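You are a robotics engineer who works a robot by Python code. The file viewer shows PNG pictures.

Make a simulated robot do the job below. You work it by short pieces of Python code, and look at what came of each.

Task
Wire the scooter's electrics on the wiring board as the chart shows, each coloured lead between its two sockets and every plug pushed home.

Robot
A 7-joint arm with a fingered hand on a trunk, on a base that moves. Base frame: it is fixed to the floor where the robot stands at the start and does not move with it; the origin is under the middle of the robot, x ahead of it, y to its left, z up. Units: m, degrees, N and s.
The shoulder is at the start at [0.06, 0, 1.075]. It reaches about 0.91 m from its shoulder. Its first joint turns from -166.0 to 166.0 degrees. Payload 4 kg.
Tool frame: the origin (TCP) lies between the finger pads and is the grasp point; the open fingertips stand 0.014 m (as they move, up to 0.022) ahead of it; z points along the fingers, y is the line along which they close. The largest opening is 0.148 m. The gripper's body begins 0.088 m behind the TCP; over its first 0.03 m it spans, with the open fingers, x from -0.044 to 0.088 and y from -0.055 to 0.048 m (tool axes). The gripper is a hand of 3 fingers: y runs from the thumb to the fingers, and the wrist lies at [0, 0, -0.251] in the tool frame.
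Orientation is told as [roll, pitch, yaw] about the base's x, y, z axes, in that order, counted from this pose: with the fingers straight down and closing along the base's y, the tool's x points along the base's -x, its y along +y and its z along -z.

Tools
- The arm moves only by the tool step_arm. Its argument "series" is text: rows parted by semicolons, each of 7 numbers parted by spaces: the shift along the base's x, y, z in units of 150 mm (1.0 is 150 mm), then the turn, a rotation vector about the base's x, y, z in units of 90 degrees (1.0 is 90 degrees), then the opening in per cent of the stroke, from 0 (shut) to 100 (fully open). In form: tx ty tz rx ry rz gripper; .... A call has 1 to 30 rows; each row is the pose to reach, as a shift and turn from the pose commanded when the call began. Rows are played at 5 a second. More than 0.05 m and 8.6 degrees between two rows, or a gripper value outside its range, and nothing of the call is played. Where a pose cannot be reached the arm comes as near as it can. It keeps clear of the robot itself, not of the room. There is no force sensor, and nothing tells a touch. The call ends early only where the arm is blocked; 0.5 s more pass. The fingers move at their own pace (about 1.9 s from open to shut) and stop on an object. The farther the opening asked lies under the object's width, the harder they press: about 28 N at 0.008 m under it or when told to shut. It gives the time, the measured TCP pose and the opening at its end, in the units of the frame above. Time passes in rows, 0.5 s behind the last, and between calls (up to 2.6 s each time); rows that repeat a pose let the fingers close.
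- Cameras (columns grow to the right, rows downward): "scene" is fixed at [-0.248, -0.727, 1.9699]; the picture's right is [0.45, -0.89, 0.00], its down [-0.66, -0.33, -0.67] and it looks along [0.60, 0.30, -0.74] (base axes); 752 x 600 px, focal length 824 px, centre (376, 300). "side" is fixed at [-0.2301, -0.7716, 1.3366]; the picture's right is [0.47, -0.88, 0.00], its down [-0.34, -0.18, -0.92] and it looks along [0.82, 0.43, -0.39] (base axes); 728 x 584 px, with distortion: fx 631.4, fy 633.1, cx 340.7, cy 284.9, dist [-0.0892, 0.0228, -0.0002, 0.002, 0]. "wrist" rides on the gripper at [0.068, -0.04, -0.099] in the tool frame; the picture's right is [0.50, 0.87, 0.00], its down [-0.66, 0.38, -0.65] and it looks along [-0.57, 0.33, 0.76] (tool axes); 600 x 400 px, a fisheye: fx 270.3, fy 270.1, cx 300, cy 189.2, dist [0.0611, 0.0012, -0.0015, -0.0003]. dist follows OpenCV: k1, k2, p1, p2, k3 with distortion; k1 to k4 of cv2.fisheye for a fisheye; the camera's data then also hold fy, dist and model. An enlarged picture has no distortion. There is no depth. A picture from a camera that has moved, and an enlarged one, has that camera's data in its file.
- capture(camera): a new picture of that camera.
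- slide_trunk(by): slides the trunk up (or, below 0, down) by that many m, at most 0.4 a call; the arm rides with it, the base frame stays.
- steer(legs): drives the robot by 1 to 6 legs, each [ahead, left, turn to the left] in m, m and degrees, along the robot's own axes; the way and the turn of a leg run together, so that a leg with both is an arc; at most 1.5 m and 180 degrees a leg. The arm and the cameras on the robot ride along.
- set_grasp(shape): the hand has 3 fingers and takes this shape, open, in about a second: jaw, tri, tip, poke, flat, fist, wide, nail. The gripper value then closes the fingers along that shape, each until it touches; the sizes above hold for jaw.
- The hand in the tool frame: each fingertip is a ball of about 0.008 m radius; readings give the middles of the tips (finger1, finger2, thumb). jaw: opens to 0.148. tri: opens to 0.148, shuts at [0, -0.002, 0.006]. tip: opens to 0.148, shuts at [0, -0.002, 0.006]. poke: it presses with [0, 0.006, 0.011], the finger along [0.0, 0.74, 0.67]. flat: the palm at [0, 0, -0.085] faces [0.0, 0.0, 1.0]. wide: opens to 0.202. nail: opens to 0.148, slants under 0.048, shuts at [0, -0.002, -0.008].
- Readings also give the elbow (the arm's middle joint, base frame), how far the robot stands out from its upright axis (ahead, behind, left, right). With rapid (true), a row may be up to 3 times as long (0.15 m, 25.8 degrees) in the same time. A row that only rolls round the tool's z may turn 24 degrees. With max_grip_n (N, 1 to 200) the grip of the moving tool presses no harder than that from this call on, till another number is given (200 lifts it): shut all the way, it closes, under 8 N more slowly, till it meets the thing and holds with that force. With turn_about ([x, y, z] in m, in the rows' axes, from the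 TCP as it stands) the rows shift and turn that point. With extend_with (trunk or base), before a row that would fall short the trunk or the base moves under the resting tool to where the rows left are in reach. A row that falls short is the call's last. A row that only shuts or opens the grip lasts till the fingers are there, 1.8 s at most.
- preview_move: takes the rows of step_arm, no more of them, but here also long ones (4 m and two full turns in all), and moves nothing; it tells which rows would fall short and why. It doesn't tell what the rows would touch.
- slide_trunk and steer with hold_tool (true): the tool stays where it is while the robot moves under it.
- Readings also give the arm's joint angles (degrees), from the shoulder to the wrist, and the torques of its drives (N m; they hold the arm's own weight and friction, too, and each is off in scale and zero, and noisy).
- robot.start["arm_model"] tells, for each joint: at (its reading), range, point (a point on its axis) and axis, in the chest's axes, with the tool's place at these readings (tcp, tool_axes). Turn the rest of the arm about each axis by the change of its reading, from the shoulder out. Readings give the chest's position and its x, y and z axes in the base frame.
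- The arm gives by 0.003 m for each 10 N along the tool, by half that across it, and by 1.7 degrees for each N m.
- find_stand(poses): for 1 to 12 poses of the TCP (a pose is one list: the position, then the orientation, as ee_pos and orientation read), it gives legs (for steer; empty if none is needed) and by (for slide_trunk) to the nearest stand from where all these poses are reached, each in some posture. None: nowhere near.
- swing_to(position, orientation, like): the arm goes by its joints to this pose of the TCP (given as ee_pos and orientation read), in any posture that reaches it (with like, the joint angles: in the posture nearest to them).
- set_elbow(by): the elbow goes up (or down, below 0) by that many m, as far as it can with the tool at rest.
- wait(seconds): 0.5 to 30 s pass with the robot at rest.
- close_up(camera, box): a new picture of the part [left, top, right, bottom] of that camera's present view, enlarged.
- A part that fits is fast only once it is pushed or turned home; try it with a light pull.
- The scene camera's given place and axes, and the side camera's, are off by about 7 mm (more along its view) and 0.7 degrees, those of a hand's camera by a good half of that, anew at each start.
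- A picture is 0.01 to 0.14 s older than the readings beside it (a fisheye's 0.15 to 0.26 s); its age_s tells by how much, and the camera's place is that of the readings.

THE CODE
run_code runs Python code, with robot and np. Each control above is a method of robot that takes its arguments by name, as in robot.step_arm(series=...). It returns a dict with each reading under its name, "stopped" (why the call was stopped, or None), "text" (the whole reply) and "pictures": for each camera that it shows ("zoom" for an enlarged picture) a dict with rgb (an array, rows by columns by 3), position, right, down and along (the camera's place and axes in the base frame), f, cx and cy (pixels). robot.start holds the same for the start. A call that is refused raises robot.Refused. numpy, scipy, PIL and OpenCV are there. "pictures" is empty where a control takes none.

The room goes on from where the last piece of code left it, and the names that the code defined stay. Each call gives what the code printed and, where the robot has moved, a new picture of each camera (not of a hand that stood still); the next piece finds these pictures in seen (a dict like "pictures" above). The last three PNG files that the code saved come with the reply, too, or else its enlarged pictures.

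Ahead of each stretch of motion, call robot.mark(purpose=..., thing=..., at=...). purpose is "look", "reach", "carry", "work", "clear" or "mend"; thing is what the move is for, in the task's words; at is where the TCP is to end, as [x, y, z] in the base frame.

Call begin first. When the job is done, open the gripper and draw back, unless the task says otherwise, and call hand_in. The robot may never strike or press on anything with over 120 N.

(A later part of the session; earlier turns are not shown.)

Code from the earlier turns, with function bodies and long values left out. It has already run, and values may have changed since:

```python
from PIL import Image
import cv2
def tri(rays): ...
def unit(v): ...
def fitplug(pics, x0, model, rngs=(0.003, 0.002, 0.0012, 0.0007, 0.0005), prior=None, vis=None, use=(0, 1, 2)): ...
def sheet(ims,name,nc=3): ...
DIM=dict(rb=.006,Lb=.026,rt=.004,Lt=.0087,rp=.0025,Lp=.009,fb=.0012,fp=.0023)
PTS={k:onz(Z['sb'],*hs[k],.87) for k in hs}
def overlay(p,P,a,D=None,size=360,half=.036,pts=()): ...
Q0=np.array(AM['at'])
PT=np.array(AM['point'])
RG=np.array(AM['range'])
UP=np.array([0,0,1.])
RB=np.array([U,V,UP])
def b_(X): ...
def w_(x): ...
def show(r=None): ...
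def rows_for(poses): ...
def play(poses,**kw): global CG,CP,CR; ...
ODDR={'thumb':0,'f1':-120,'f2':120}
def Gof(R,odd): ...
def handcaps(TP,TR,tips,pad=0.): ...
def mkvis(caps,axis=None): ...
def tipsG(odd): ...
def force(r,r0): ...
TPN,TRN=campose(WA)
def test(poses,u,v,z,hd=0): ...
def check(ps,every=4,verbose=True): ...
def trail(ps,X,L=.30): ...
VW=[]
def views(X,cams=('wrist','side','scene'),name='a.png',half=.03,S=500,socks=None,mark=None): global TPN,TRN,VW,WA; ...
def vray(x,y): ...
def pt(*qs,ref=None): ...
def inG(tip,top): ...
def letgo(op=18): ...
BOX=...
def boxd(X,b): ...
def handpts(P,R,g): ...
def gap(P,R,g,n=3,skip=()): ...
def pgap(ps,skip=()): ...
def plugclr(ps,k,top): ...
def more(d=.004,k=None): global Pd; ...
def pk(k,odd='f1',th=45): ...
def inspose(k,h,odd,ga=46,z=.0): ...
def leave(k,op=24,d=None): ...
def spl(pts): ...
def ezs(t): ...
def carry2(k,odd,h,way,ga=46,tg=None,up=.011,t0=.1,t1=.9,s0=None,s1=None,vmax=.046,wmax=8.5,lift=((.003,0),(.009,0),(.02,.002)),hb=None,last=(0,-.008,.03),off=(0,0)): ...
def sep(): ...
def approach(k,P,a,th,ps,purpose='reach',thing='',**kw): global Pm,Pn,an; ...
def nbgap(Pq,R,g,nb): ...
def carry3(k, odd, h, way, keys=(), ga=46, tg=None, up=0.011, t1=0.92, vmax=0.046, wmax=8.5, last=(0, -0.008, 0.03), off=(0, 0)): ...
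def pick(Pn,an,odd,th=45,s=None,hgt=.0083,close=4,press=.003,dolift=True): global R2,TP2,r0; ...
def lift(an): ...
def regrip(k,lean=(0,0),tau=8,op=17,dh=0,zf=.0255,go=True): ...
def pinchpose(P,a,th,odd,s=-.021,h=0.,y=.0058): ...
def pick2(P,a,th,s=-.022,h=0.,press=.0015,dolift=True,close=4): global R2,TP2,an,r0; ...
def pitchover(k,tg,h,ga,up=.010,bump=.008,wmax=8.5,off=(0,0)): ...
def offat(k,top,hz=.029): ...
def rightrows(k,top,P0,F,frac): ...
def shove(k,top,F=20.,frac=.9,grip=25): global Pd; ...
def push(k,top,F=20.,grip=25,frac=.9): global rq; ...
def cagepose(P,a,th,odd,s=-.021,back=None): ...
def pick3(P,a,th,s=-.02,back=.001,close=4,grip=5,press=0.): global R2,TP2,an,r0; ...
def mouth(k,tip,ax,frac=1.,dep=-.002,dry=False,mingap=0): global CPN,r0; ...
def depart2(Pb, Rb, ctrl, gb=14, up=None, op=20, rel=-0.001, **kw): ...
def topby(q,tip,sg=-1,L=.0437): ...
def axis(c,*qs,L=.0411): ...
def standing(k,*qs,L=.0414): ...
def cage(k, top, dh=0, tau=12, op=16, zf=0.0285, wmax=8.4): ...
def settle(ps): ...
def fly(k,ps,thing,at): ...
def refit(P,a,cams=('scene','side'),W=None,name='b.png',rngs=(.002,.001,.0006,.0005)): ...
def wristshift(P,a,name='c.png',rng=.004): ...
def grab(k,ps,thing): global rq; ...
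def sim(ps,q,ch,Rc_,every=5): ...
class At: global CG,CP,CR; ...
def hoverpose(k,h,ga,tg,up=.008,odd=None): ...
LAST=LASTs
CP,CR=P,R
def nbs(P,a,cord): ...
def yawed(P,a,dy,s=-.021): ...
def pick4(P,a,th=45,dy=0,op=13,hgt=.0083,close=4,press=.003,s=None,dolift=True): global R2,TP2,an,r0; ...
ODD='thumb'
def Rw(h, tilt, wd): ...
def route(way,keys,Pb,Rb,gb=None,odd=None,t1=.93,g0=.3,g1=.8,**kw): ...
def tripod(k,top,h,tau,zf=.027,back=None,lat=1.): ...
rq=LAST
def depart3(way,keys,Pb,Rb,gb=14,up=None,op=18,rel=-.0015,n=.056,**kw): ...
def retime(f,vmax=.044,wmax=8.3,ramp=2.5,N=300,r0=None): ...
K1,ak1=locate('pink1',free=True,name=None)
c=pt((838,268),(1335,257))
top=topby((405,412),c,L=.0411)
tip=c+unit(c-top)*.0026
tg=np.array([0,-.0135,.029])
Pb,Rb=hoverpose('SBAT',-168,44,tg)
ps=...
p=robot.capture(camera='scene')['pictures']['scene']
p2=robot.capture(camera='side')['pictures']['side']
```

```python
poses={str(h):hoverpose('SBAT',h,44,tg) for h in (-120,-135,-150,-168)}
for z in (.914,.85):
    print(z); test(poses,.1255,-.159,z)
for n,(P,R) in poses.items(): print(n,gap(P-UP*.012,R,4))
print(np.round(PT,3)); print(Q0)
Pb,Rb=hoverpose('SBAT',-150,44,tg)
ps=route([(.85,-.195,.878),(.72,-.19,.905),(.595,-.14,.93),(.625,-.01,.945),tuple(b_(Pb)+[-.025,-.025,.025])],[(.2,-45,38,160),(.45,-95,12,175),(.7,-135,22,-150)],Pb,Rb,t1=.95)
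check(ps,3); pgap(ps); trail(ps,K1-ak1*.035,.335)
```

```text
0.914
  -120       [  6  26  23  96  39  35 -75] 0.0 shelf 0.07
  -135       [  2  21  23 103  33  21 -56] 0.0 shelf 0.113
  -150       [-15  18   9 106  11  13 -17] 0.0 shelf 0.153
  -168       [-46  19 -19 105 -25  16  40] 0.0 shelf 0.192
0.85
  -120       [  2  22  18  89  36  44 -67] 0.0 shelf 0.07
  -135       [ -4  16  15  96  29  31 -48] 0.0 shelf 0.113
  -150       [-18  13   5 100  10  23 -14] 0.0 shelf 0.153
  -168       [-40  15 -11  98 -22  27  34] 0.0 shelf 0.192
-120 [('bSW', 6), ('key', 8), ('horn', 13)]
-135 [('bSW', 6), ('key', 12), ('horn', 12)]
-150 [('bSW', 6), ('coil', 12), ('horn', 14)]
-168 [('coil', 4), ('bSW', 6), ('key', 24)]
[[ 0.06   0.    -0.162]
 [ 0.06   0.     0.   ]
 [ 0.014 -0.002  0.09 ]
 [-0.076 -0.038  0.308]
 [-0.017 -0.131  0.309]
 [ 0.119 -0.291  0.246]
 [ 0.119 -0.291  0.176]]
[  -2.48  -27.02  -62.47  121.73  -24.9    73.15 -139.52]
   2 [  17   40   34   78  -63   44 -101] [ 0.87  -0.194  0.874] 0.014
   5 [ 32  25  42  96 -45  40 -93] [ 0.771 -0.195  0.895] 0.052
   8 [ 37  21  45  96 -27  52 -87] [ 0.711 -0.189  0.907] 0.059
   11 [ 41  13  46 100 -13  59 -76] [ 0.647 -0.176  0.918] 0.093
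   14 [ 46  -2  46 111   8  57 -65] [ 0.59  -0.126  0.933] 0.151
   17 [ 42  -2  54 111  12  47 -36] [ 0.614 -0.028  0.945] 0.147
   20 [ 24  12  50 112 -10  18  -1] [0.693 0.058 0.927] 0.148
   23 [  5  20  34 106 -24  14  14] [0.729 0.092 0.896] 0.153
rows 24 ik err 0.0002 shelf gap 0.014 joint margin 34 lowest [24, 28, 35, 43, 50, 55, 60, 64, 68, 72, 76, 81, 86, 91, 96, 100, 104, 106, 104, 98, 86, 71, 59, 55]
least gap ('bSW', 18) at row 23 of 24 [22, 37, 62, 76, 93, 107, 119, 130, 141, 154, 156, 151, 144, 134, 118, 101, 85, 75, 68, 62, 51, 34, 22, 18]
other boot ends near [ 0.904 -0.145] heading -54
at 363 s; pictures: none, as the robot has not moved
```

```python
Pb,Rb=hoverpose('SBAT',-135,44,tg)
ps=route([(.85,-.19,.873),(.72,-.185,.90),(.60,-.135,.928),(.625,-.01,.945),tuple(b_(Pb)+[-.025,-.025,.025])],[(.17,-42,46,153),(.3,-65,35,165),(.5,-102,16,-175),(.72,-127,24,-140)],Pb,Rb,t1=.95)
ps=settle(ps)
check(ps,2); pgap(ps); trail(ps,K1-ak1*.035,.335)
r=robot.preview_move(series=rows_for(ps)); print(r['text'][:600])
```

```text
1 [  11   47   30   69  -70   46 -103] [ 0.911 -0.188  0.864] 0.027
   3 [ 14  31  28  93 -72  38 -80] [ 0.831 -0.19   0.876] 0.057
   5 [ 22  24  33 101 -58  34 -78] [ 0.784 -0.19   0.886] 0.069
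   7 [ 32  18  39 105 -39  33 -82] [ 0.742 -0.187  0.895] 0.08
   9 [ 39  14  44 106 -23  40 -83] [ 0.699 -0.182  0.904] 0.092
   11 [ 42   9  45 106 -11  49 -78] [ 0.654 -0.172  0.913] 0.107
   13 [ 46   0  46 111   5  53 -75] [ 0.605 -0.143  0.926] 0.142
   15 [ 44  -3  48 112  15  53 -61] [ 0.595 -0.076  0.94 ] 0.151
   17 [ 40   4  53 109  16  44 -46] [ 0.632 -0.001  0.945] 0.134
   19 [ 33  17  54 108  15  24 -41] [0.694 0.055 0.928] 0.119
   21 [ 20  24  45 103   7  19 -34] [0.727 0.086 0.9  ] 0.114
   23 [ 18  25  44 103   6  19 -34] [0.731 0.09  0.896] 0.113
rows 24 ik err 0.0001 shelf gap 0.024 joint margin 34 lowest [23, 26, 32, 37, 42, 46, 50, 55, 60, 65, 70, 75, 82, 89, 96, 102, 105, 105, 99, 87, 71, 59, 55, 55]
least gap ('key', 16) at row 22 of 24 [23, 34, 57, 69, 83, 96, 109, 124, 138, 152, 149, 144, 138, 127, 109, 90, 77, 68, 62, 51, 34, 20, 16, 16]
other boot ends near [ 0.907 -0.143] heading -53
every row is in reach
fingertips at the last pose, as now bent (base frame): [[0.728, -0.1, 0.895], [0.739, -0.121, 0.896], [0.724, -0.116, 0.886]]
at 363 s; pictures: scene, wrist, side
```

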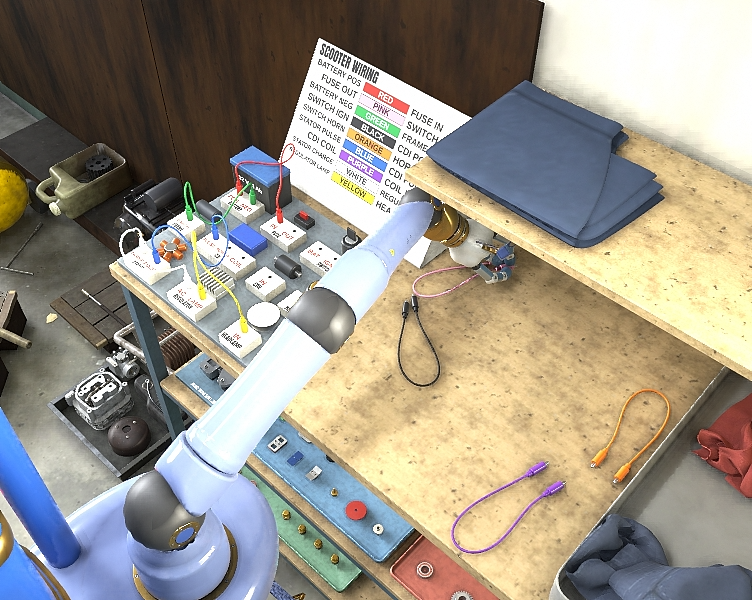

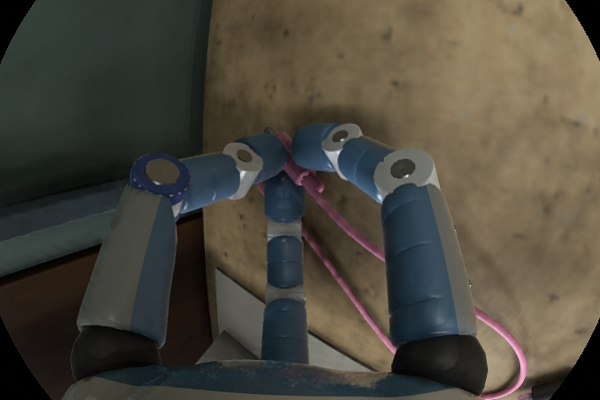

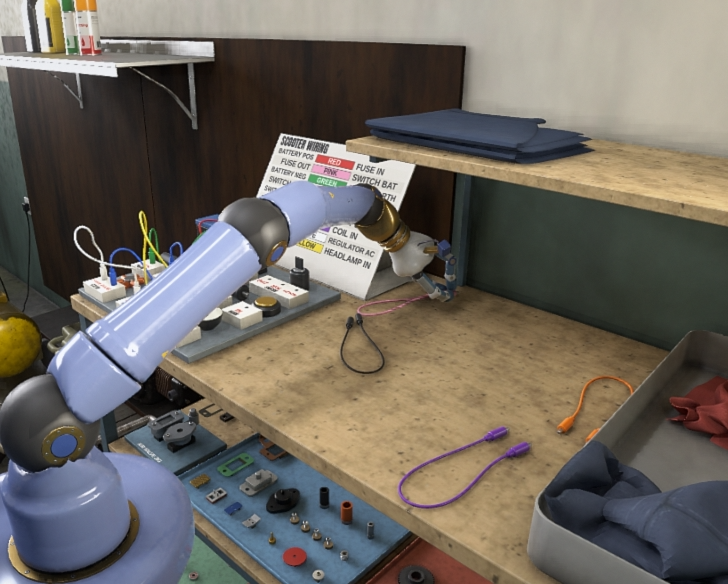

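```python
k='SBAT'; H=PTS[k]
robot.mark(purpose='carry',thing='pink lead plug to SWITCH BAT',at=Pb.tolist())
r=play(ps); show(); print(tipsG(ODD),sep())
views(H+UP*.024,half=.034,socks=[k],mark=H)
```

```text
t 368.2 tcp(b) [0.7312 0.092  0.8958] ori [43.9, 0.3, -61.0] open 0.0132 q [18.3, 25.5, 44.5, 102.5, 4.6, 18.7, -31.7] elbow [ 0.3538 -0.1882  1.2076] chest [ 0.1256 -0.1587  0.9132]
tips [ 11.4   4.8   5.1 -11.1   4.8   5.1   0.   -9.4   2.3] tau [0.25, -17.72, 3.22, -5.05, 0.19, -0.7, -0.08]
[[11.4, 4.8, 5.1], [-11.1, 4.8, 5.1], [0.0, -9.4, 2.3]] 22.5
SBAT 0.5 ok;
at 368 s; pictures: scene, wrist, side, a.png
```

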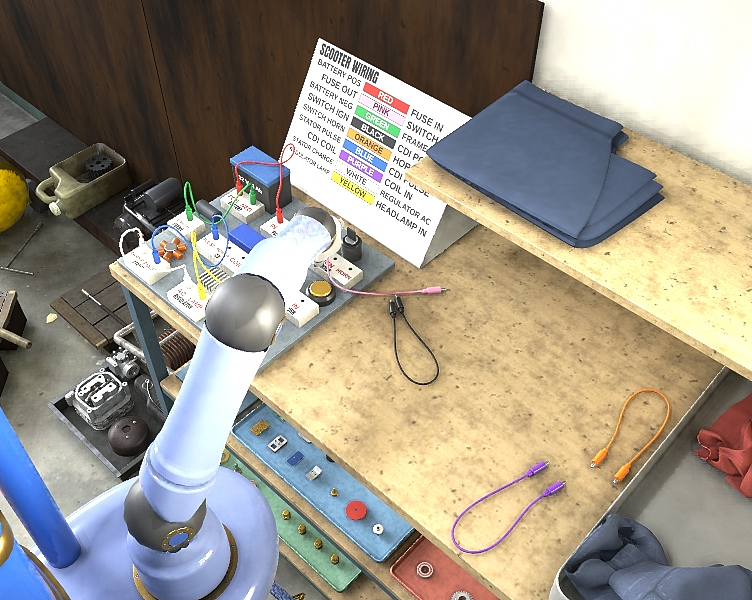

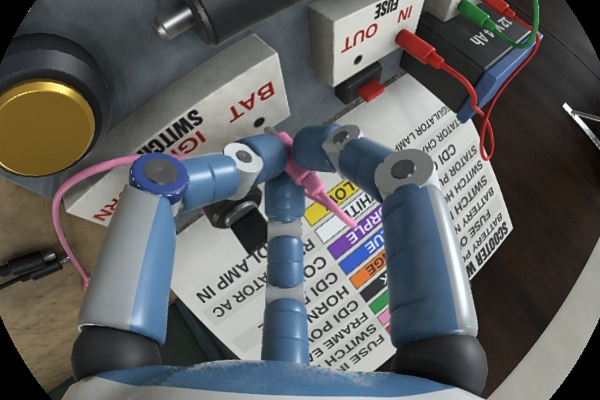

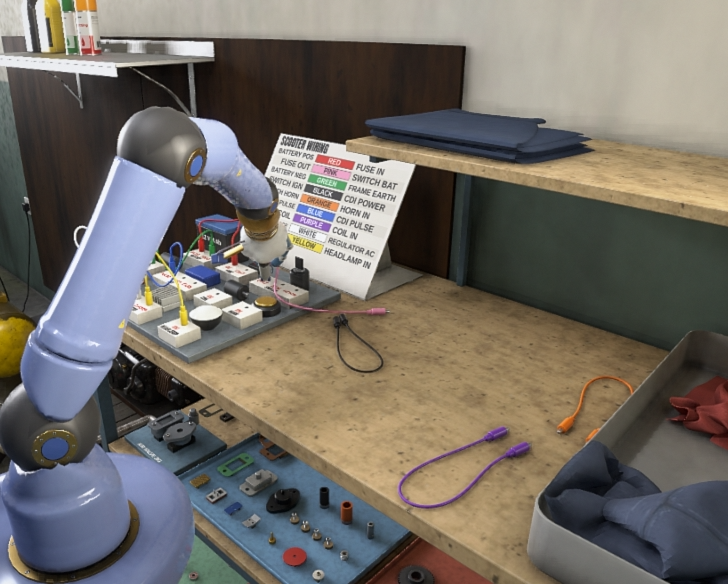

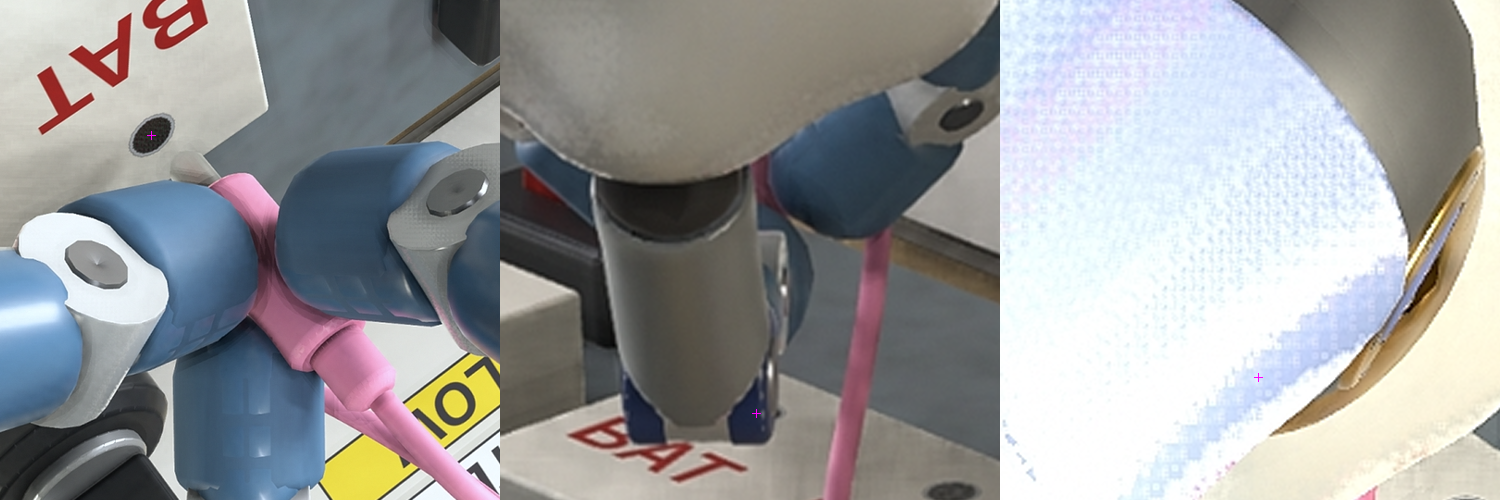

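```python
def inplane(q,x0=0.):
    o,d=vray(*q); G=Gof(TRN,ODD); n=G[:,0]; t=((TPN+n*x0)-o)@n/(d@n); X=o+d*t; return X
im=np.array(Image.open('a.png'))[:500,:500]
Image.fromarray(cv2.resize(im[100:260,110:270],(800,800),interpolation=cv2.INTER_CUBIC)).save('b.png')
Image.fromarray(cv2.resize(im[280:460,270:450],(800,800),interpolation=cv2.INTER_CUBIC)).save('c.png')
for x0 in (-.001,0,.001):
    c=inplane((187,167),x0); t=inplane((372,385),x0); print(x0,np.round(b_(c-H)*1000,1),np.round(b_(t-H)*1000,1)); inG(c+unit(c-t)*.0026,t)
print(DIM)
```

```text
-0.001 [0.1 0.9 7.6] [ 0.2  0.7 49.6]
tip in hand [ -1.  -13.5  31.5] alpha 43.6 beta -0.0 len 44.6
0 [-1.7  0.5  8.7] [-1.6  0.3 50.1]
tip in hand [  0.  -13.9  29.6] alpha 43.6 beta -0.0 len 44.0
0.001 [-3.5  0.2  9.9] [-3.4 -0.1 50.7]
tip in hand [  1.  -14.2  27.8] alpha 43.6 beta -0.0 len 43.4
{'rb': 0.006, 'Lb': 0.026, 'rt': 0.004, 'Lt': 0.0087, 'rp': 0.0025, 'Lp': 0.009, 'fb': 0.0012, 'fp': 0.0023}
at 368 s; pictures: b.png, c.png
```

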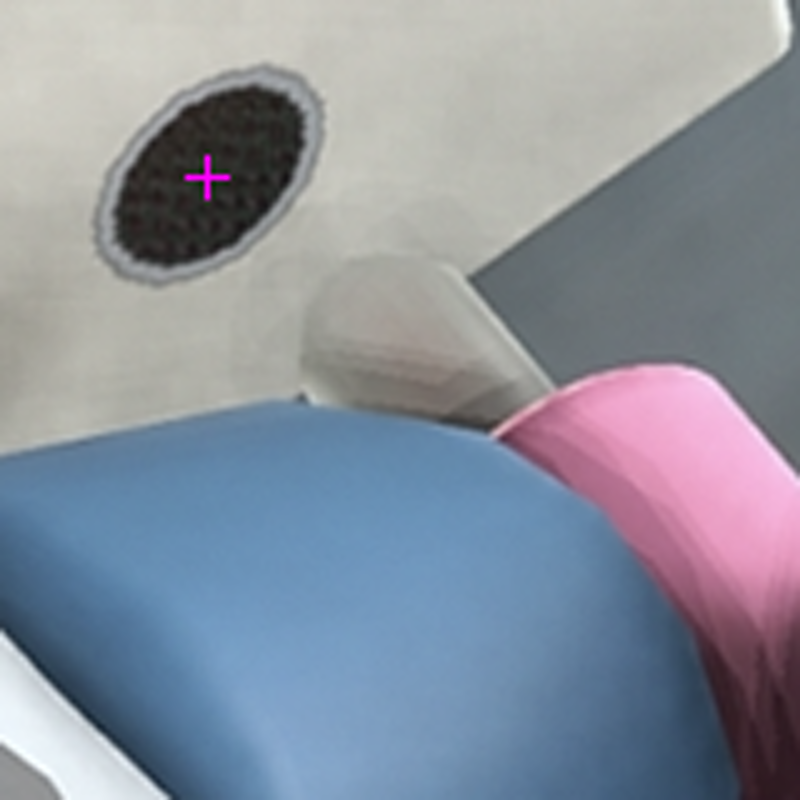

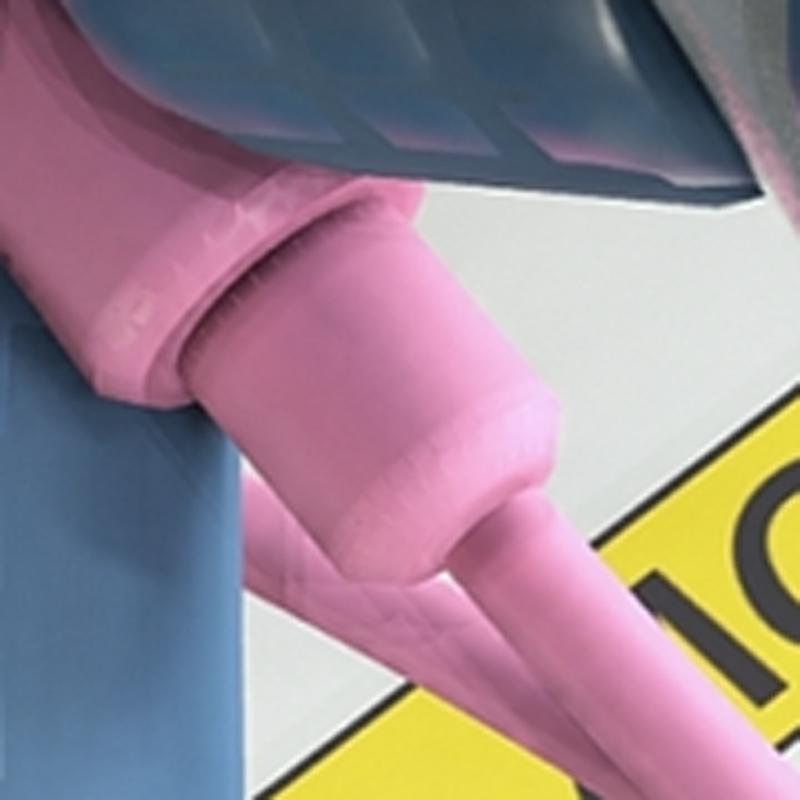

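```python
def heldfit(y,z,al,x0=0.,free=False,name='b.png'):
    G=Gof(TRN,ODD); p=VW[0][0]; vis=mkvis(handcaps(TPN,TRN,LAST['fingertips'],.0005))
    def mdl(x,i):
        a=G@np.array([0,-np.sin(x[2]),np.cos(x[2])]); tip=TPN+G@np.array([x[3] if free else x0,x[0],x[1]]); return tip-a*.009,a,DIM
    x,m,n,E=fitplug([p],np.array([y,z,np.radians(al)]+([x0] if free else [])),mdl,rngs=(.001,.0007,.0005,.0004),vis=vis); P,a,_=mdl(x,0)
    print('fit',np.round(x[:2]*1000,1),round(np.degrees(x[2]),1),np.round(x[3:]*1000,1),round(m,2),n,'tip',np.round(b_(P+a*.009-H)*1000,1))
    return P,a,overlay(p,P,a,size=700,half=.032)
o=[heldfit(-.0139,.0296,43.6,x0)[2] for x0 in (0,.001)]; heldfit(-.0139,.0296,43.6,0,True)
sheet(o,'b.png',2)
```

```text
fit [-12.7  29.2] 41.9 [] 0.06 20 tip [-1.3  0.9  7.3]
fit [-16.4  30.6] 41.9 [] 0.1 14 tip [-3.3  0.4  3.6]
fit [-13.   28.1] 42.1 [0.6] 0.03 22 tip [-2.5  0.6  7.8]
at 368 s; pictures: b.png
```

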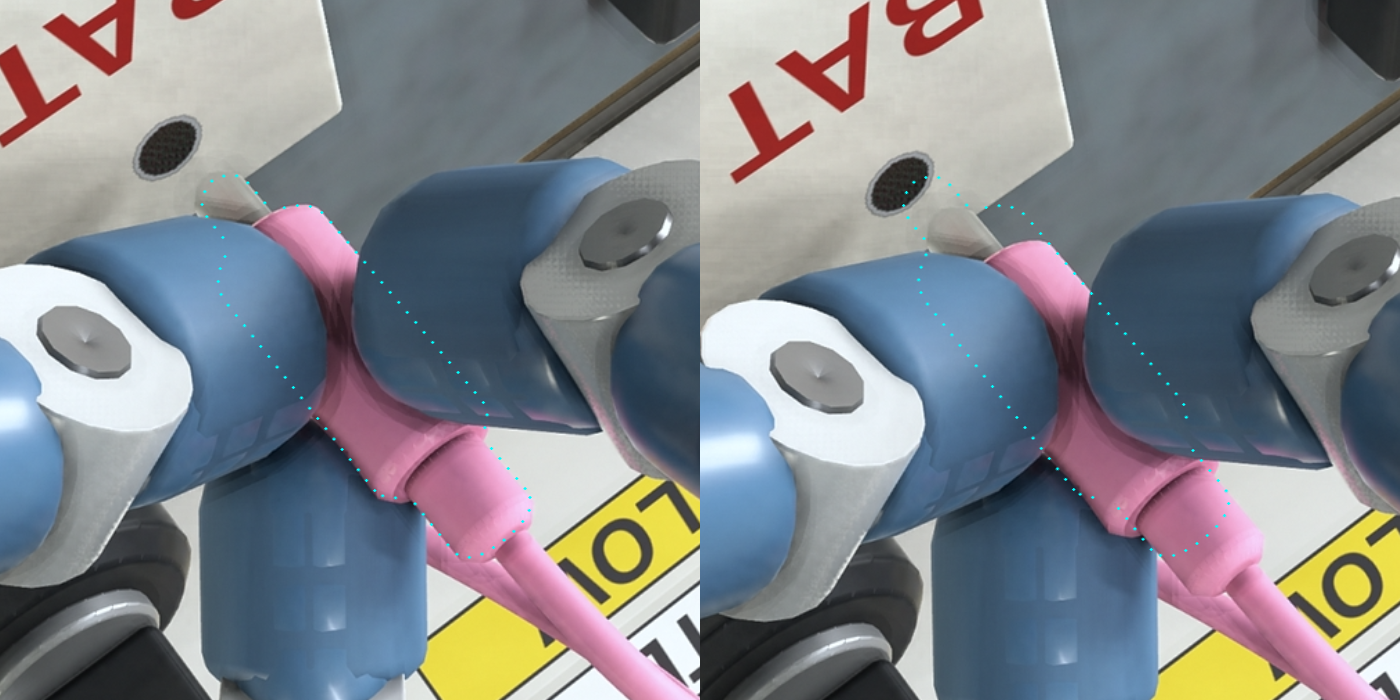

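```python
P_,a_,_=heldfit(-.0127,.0292,41.9,0.)
tip=P_+a_*.009; ax=a_
robot.mark(purpose='carry',thing='pink lead plug into SWITCH BAT',at=(CP-UP*.012).tolist())
f=mouth(k,tip,ax,1.,dep=-.0045)
views(H+UP*.022,half=.034,mark=H)
P_,a_,o=heldfit(-.0127,.0292,41.9,0.); Image.fromarray(o).save('b.png')
```

```text
fit [-12.7  29.1] 42.0 [] 0.05 20 tip [-1.4  0.9  7.3]
[('bSW', 8), ('key', 10), ('horn', 16)] tilt 42
F [-0.9 -0.6  4.5] tips [[11.4, 4.8, 5.1], [-11.1, 4.8, 5.1], [0.0, -9.4, 2.3]] lag [-0.6  1.   0.5]
fit [-11.2  29.3] 40.2 [] 0.04 28 tip [ 1.2  1.3 -2.4]
at 372 s; pictures: scene, wrist, side, a.png, b.png
```

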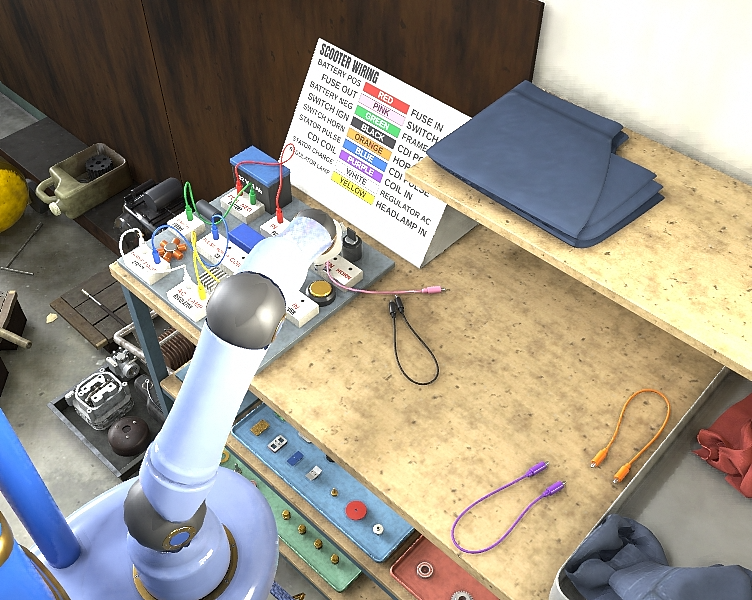

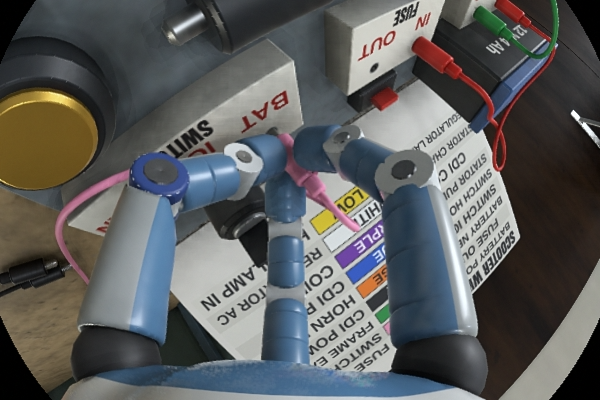

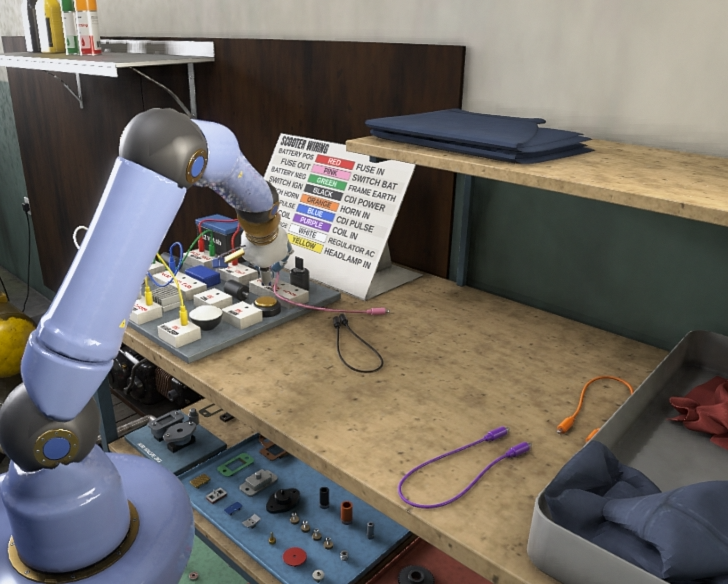

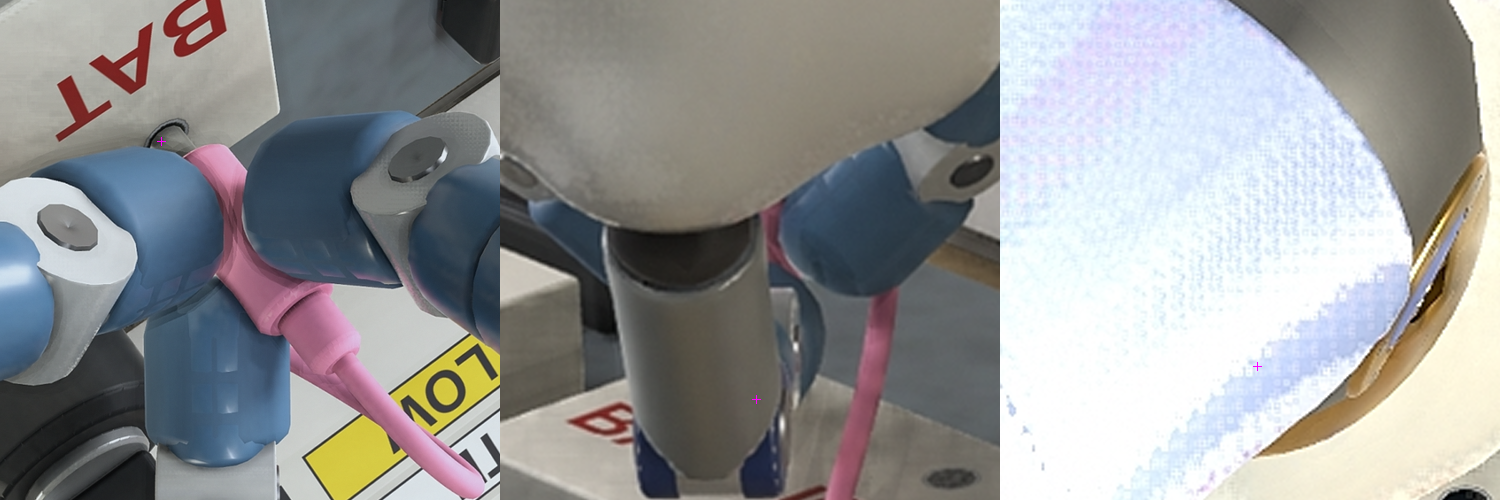

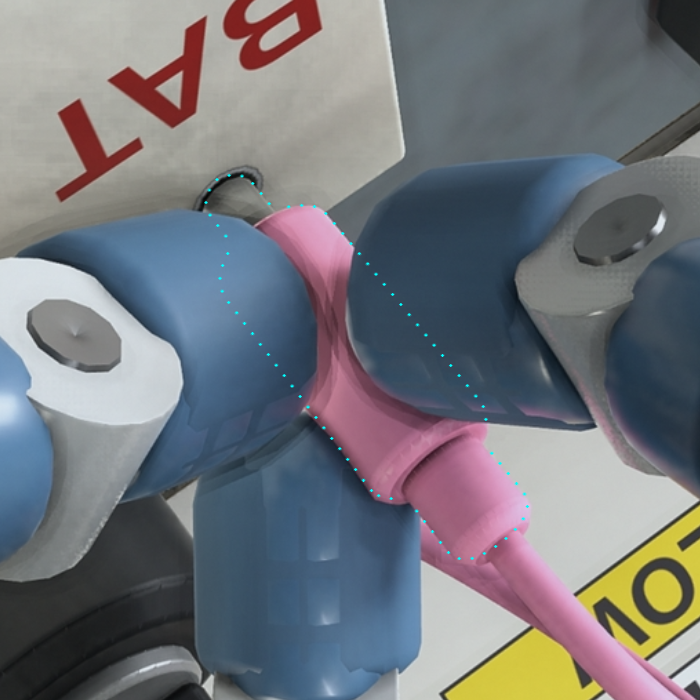

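```python
robot.mark(purpose='work',thing='regrip pink plug in SWITCH BAT for the push',at=CP.tolist())
letgo(13)
views(H+UP*.022,half=.034,mark=H)
def standfit(k,lu=0,lv=0,dep=.0024,pics=None,name='b.png'):
    H=PTS[k]; pics=[VW[0][0]] if pics is None else [VW[i][0] for i in pics]; vis=mkvis(handcaps(TPN,TRN,LAST['fingertips'],.0005))
    def mdl(x,i):
        a=-unit(w_([np.tan(x[0]),np.tan(x[1]),1.])); tip=H+a*x[2]; return tip-a*.009,a,DIM
    x,m,n,E=fitplug(pics,np.array([np.radians(lu),np.radians(lv),dep]),mdl,rngs=(.002,.001,.0007,.0005),vis=vis); P,a,_=mdl(x,0)
    print('lean',np.round(np.degrees(x[:2]),1),'depth',round(x[2]*1000,1),round(m,2),n)
    if name: sheet([overlay(p,P,a,size=600,half=.032) for p in pics],name,len(pics))
    return P-a*.0347
top=standfit(k)
```

```text
open 0.0204 [[15.5, 9.2, 5.8], [-15.6, 8.3, 5.9], [-0.3, -18.0, 5.6]]
lean [4.4 0.8] depth 0.9 0.07 44
at 373 s; pictures: scene, wrist, side, a.png, b.png
```

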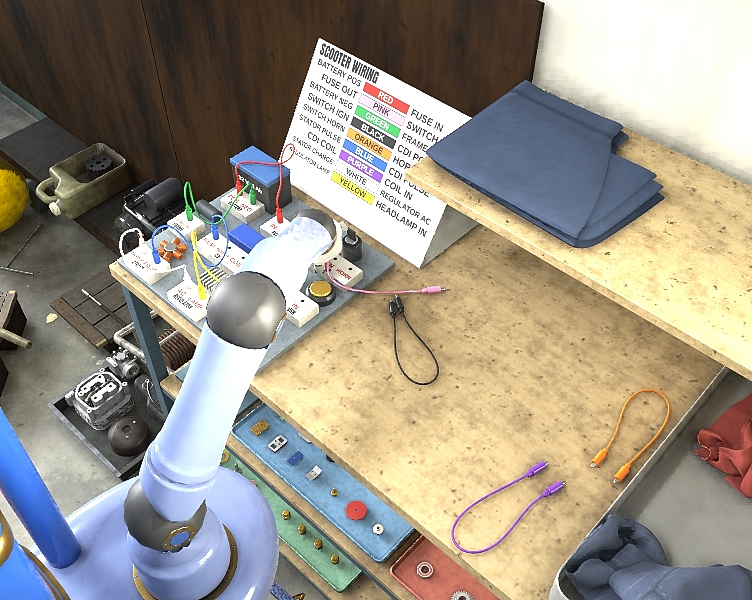

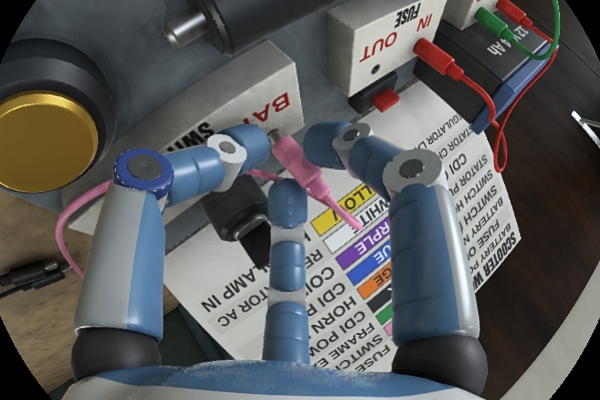

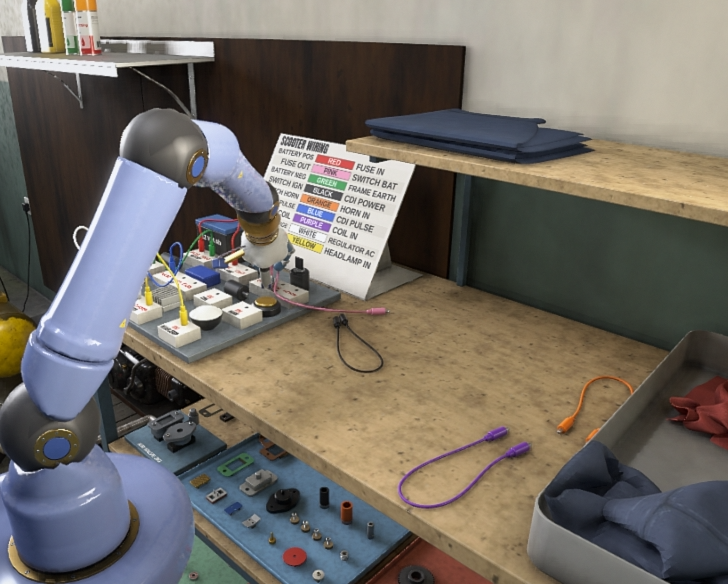

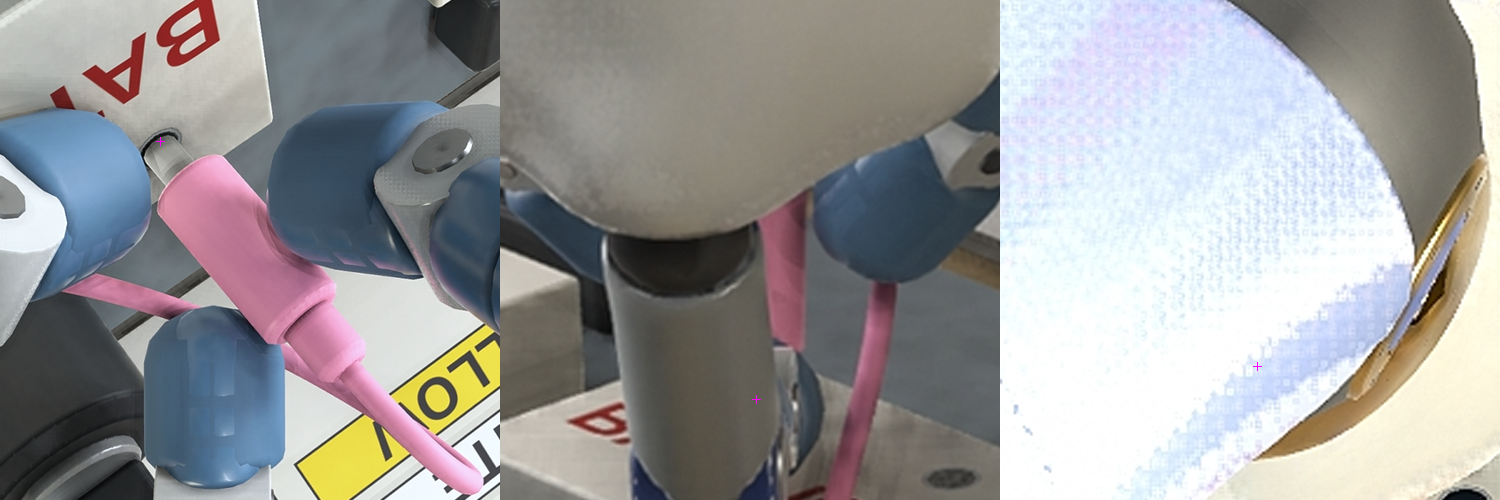

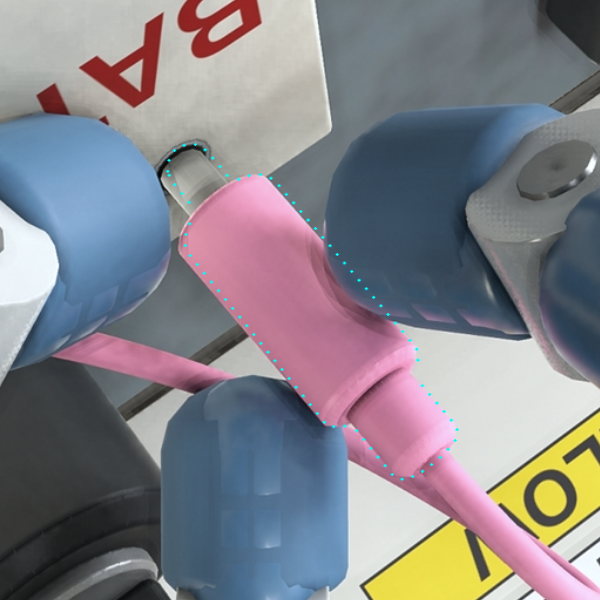

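```python
top=standing(k,(350,371))
def match(A,B,n=30,ref=None):
    A=np.array(A,float);B=np.array(B,float); out=[]
    Bs=np.vstack([np.linspace(B[i],B[i+1],n) for i in range(len(B)-1)]); rb=[vray(*q) for q in Bs]
    for q in A:
        ra=vray(*q); res=[tri([ra,r_]) for r_ in rb]; j=int(np.argmin([max(e) for X,e in res])); X,e=res[j]; out.append(X)
        print(q,Bs[j].round(),np.round(b_(X-(H if ref is None else ref))*1000,1),round(max(e)*1000,1))
    return np.array(out)
Cc=match([(70,288),(130,298),(195,312),(295,360),(350,395)],[(845,480),(862,390),(880,290),(890,200),(892,100)])
for dh,tau in ((0,20),(-20,20),(-35,20),(-35,27)):
    print(dh,tau); ps=cage(k,top,dh,tau,op=14,zf=.0275)
    X,rr=handpts(*ps[-1]); print('cord gap',np.round((np.linalg.norm(X[:,None]-(Cc@RB.T)[None],axis=2)-rr[:,None]).min(0)*1000,1))
```

```text
top [10.5  2.1 40.8] lean [14.4  3. ] res 0.7
[ 70. 288.] [866. 369.] [  0.6 -22.7  10.8] 0.0
[130. 298.] [874. 321.] [  7.6 -16.5  13.9] 0.1
[195. 312.] [883. 265.] [15.5 -9.4 18. ] 0.1
[295. 360.] [891. 145.] [25.4 -0.5 30.5] 0.0
[350. 395.] [892. 100.] [28.4  2.7 37.6] 2.0
0 20
to plug [[4.2, -0.3, 6.2], [3.6, -0.0, 5.8], [3.3, 0.8, 5.3], [3.5, 2.0, 4.5], [3.8, 3.3, 3.7], [4.2, 4.1, 3.1]]
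least gap ('key', 2) at row 2 of 6 [3, 3, 2, 3, 4, 5]
cord gap [10.4  9.6  5.2 -3.2  2.6]
-20 20
to plug [[4.3, -0.2, 6.3], [3.6, 0.1, 6.0], [3.0, 0.9, 5.5], [2.7, 2.0, 5.0], [2.8, 3.1, 4.3], [3.3, 3.9, 3.7], [3.9, 4.3, 3.2]]
least gap ('key', -6) at row 6 of 7 [3, 3, 1, -1, -3, -5, -6]
cord gap [15.9 11.1  0.8  2.9  9.6]
-35 20
to plug [[4.4, -0.2, 6.3], [3.9, -0.0, 6.1], [3.2, 0.5, 5.8], [2.6, 1.4, 5.5], [2.1, 2.4, 5.1], [2.1, 3.3, 4.6], [2.4, 3.9, 4.2], [3.0, 4.2, 3.8], [3.6, 4.3, 3.5]]
least gap ('key', -9) at row 8 of 9 [3, 3, 2, -1, -3, -5, -7, -8, -9]
cord gap [16.4  7.2 -1.1  7.3 14.5]
-35 27
to plug [[4.5, -0.2, 6.2], [3.9, -0.0, 5.8], [3.2, 0.5, 5.4], [2.6, 1.3, 4.9], [2.0, 2.3, 4.3], [1.8, 3.2, 3.8], [2.0, 3.9, 3.4], [2.5, 4.2, 3.0], [3.0, 4.3, 2.8]]
least gap ('key', -8) at row 7 of 9 [3, 4, 2, -1, -3, -5, -7, -8, -8]
cord gap [16.5  7.3 -1.2  7.1 14.6]
at 373 s; pictures: none, as the robot has not moved
```

```python
top=H+unit(w_([np.tan(np.radians(8)),np.tan(np.radians(1.5)),1]))*.0418
for dh,tau in ((0,20),(12,20),(25,20),(12,26)):
    print(dh,tau); ps=cage(k,top,dh,tau,op=14,zf=.0275)
    X,rr=handpts(*ps[-1]); print('cord gap',np.round((np.linalg.norm(X[:,None]-(Cc@RB.T)[None],axis=2)-rr[:,None]).min(0)*1000,1), gap(ps[-1][0]-UP*.007,ps[-1][1],0))
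```

```text
0 20
to plug [[2.6, 1.1, 5.6], [2.6, 1.5, 5.1], [3.0, 2.4, 4.5], [3.6, 3.4, 3.7], [4.2, 4.2, 3.1]]
least gap ('bSW', 4) at row 0 of 5 [4, 4, 4, 5, 6]
cord gap [10.6 11.2  4.6 -3.4  1.6] [('key', 5), ('bSW', 9), ('keybody', 11)]
12 20
to plug [[2.6, 1.1, 5.6], [2.8, 1.3, 5.1], [3.4, 2.0, 4.5], [3.9, 3.1, 3.7], [4.3, 4.0, 3.1]]
least gap ('bSW', 4) at row 0 of 5 [4, 5, 7, 10, 13]
cord gap [ 7.7  8.1  7.4 -7.3 -3.7] [('bSW', 9), ('key', 12), ('keybody', 16)]
25 20
to plug [[2.7, 1.0, 5.6], [2.8, 1.0, 5.4], [3.1, 1.1, 5.1], [3.6, 1.5, 4.6], [4.0, 2.2, 4.1], [4.3, 3.0, 3.7], [4.4, 3.7, 3.3]]
least gap ('bSW', 3) at row 0 of 7 [3, 5, 6, 9, 11, 13, 14]
cord gap [ 5.6  4.9 10.5 -3.7 -8. ] [('bSW', 9), ('key', 20), ('keybody', 21)]
12 26
to plug [[2.7, 1.1, 5.2], [3.0, 1.5, 4.3], [3.8, 2.5, 3.2], [4.3, 3.6, 2.4]]
least gap ('bSW', 4) at row 0 of 4 [4, 6, 9, 13]
cord gap [ 6.6  7.   8.2 -5.9 -3.3] [('bSW', 8), ('key', 11), ('keybody', 16)]
at 373 s; pictures: none, as the robot has not moved
```

```python
ps=cage(k,top,5,21,op=14,zf=.0275)
grab(k,ps,'pink plug in SWITCH BAT')
top=standfit(k,4,0,.002)
```

```text
to plug [[2.6, 1.1, 5.5], [2.7, 1.4, 5.0], [3.1, 2.2, 4.4], [3.8, 3.2, 3.6], [4.2, 4.0, 3.0]]
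least gap ('bSW', 4) at row 0 of 5 [4, 4, 5, 7, 9]
[[8.7, 4.1, 4.8], [-10.2, 3.0, 4.3], [0.2, 0.2, 2.2]] [ 9.6177 10.632   0.2828]
lean [25.4 22.6] depth 1.5 0.08 24
at 377 s; pictures: scene, wrist, side, a.png, b.png
```

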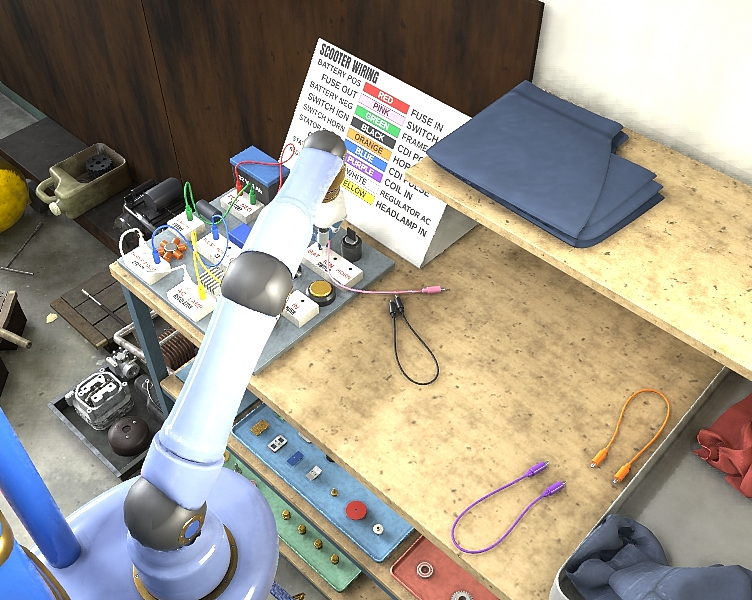

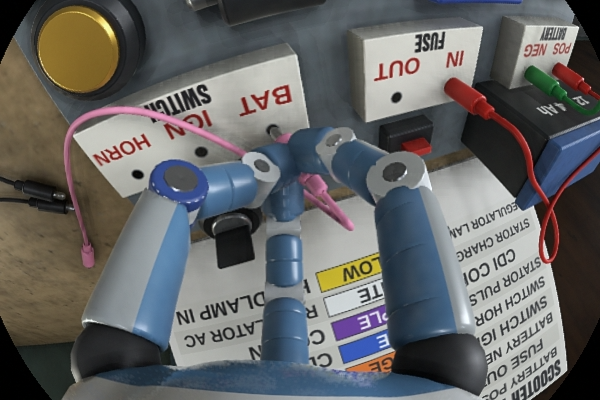

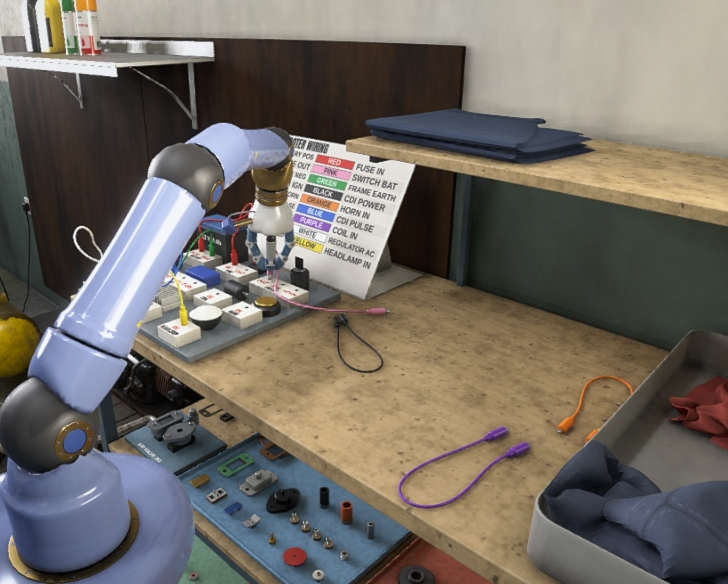

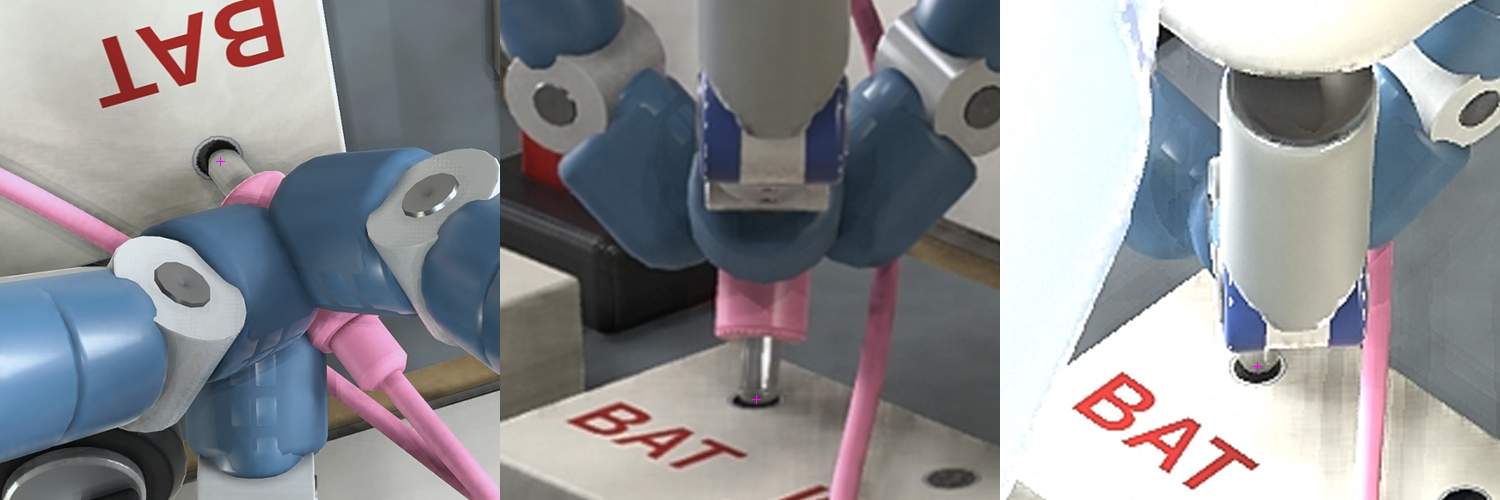

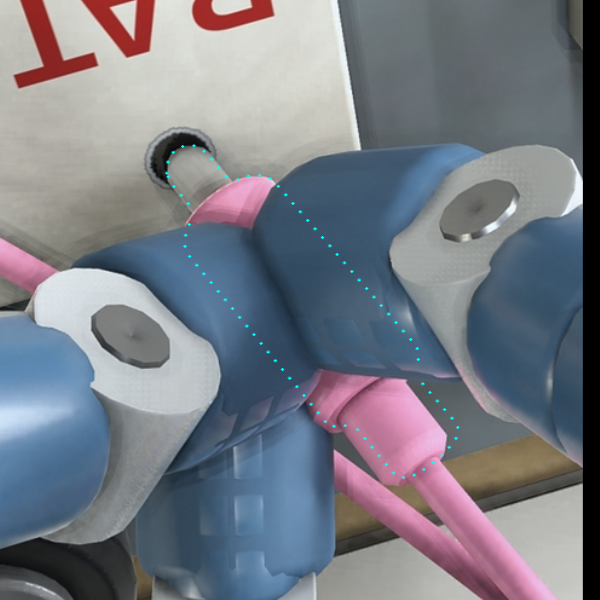

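```python
views(H+UP*.018,half=.026,mark=H,S=600)
pics=[v[0] for v in VW]; vis=mkvis(handcaps(TPN,TRN,LAST['fingertips'],-.001))
def mdl(x,i):
    a=-unit(w_([np.tan(x[0]),np.tan(x[1]),1.])); c=H+w_(x[2:5]); return c-a*.0064,a,DIM
x,m,n,E=fitplug(pics[:2],np.r_[np.radians([24,20]),0,0,.001],mdl,rngs=(.002,.001,.0007,.0005),vis=vis); P_,a_,_=mdl(x,0)
print(np.degrees(x[:2]).round(1),(x[2:]*1000).round(1),m,n)
sheet([overlay(p,P_,a_,size=600,half=.028) for p in pics],'b.png',3)
tip=P_+a_*.009; top=P_-a_*.0347; inG(tip,top)
for t in LAST['fingertips']:
    X=TPN+TRN@np.array(t); d=X-P_; print('along',round(-d@a_*1000,1),'off',round(np.linalg.norm(np.cross(d,a_))*1000,1))
print(force(LAST,rq))
```

```text
[23.6 19.7] [0.5 0.3 1.1] 0.15331336825923397 91
tip in hand [  0.2 -10.3  30.7] alpha 43.4 beta 2.7 len 43.7
along 19.2 off 12.3
along 19.8 off 12.3
along 18.9 off 12.0
[ 1.4  0.8 -0.2]
at 377 s; pictures: a.png, b.png
```

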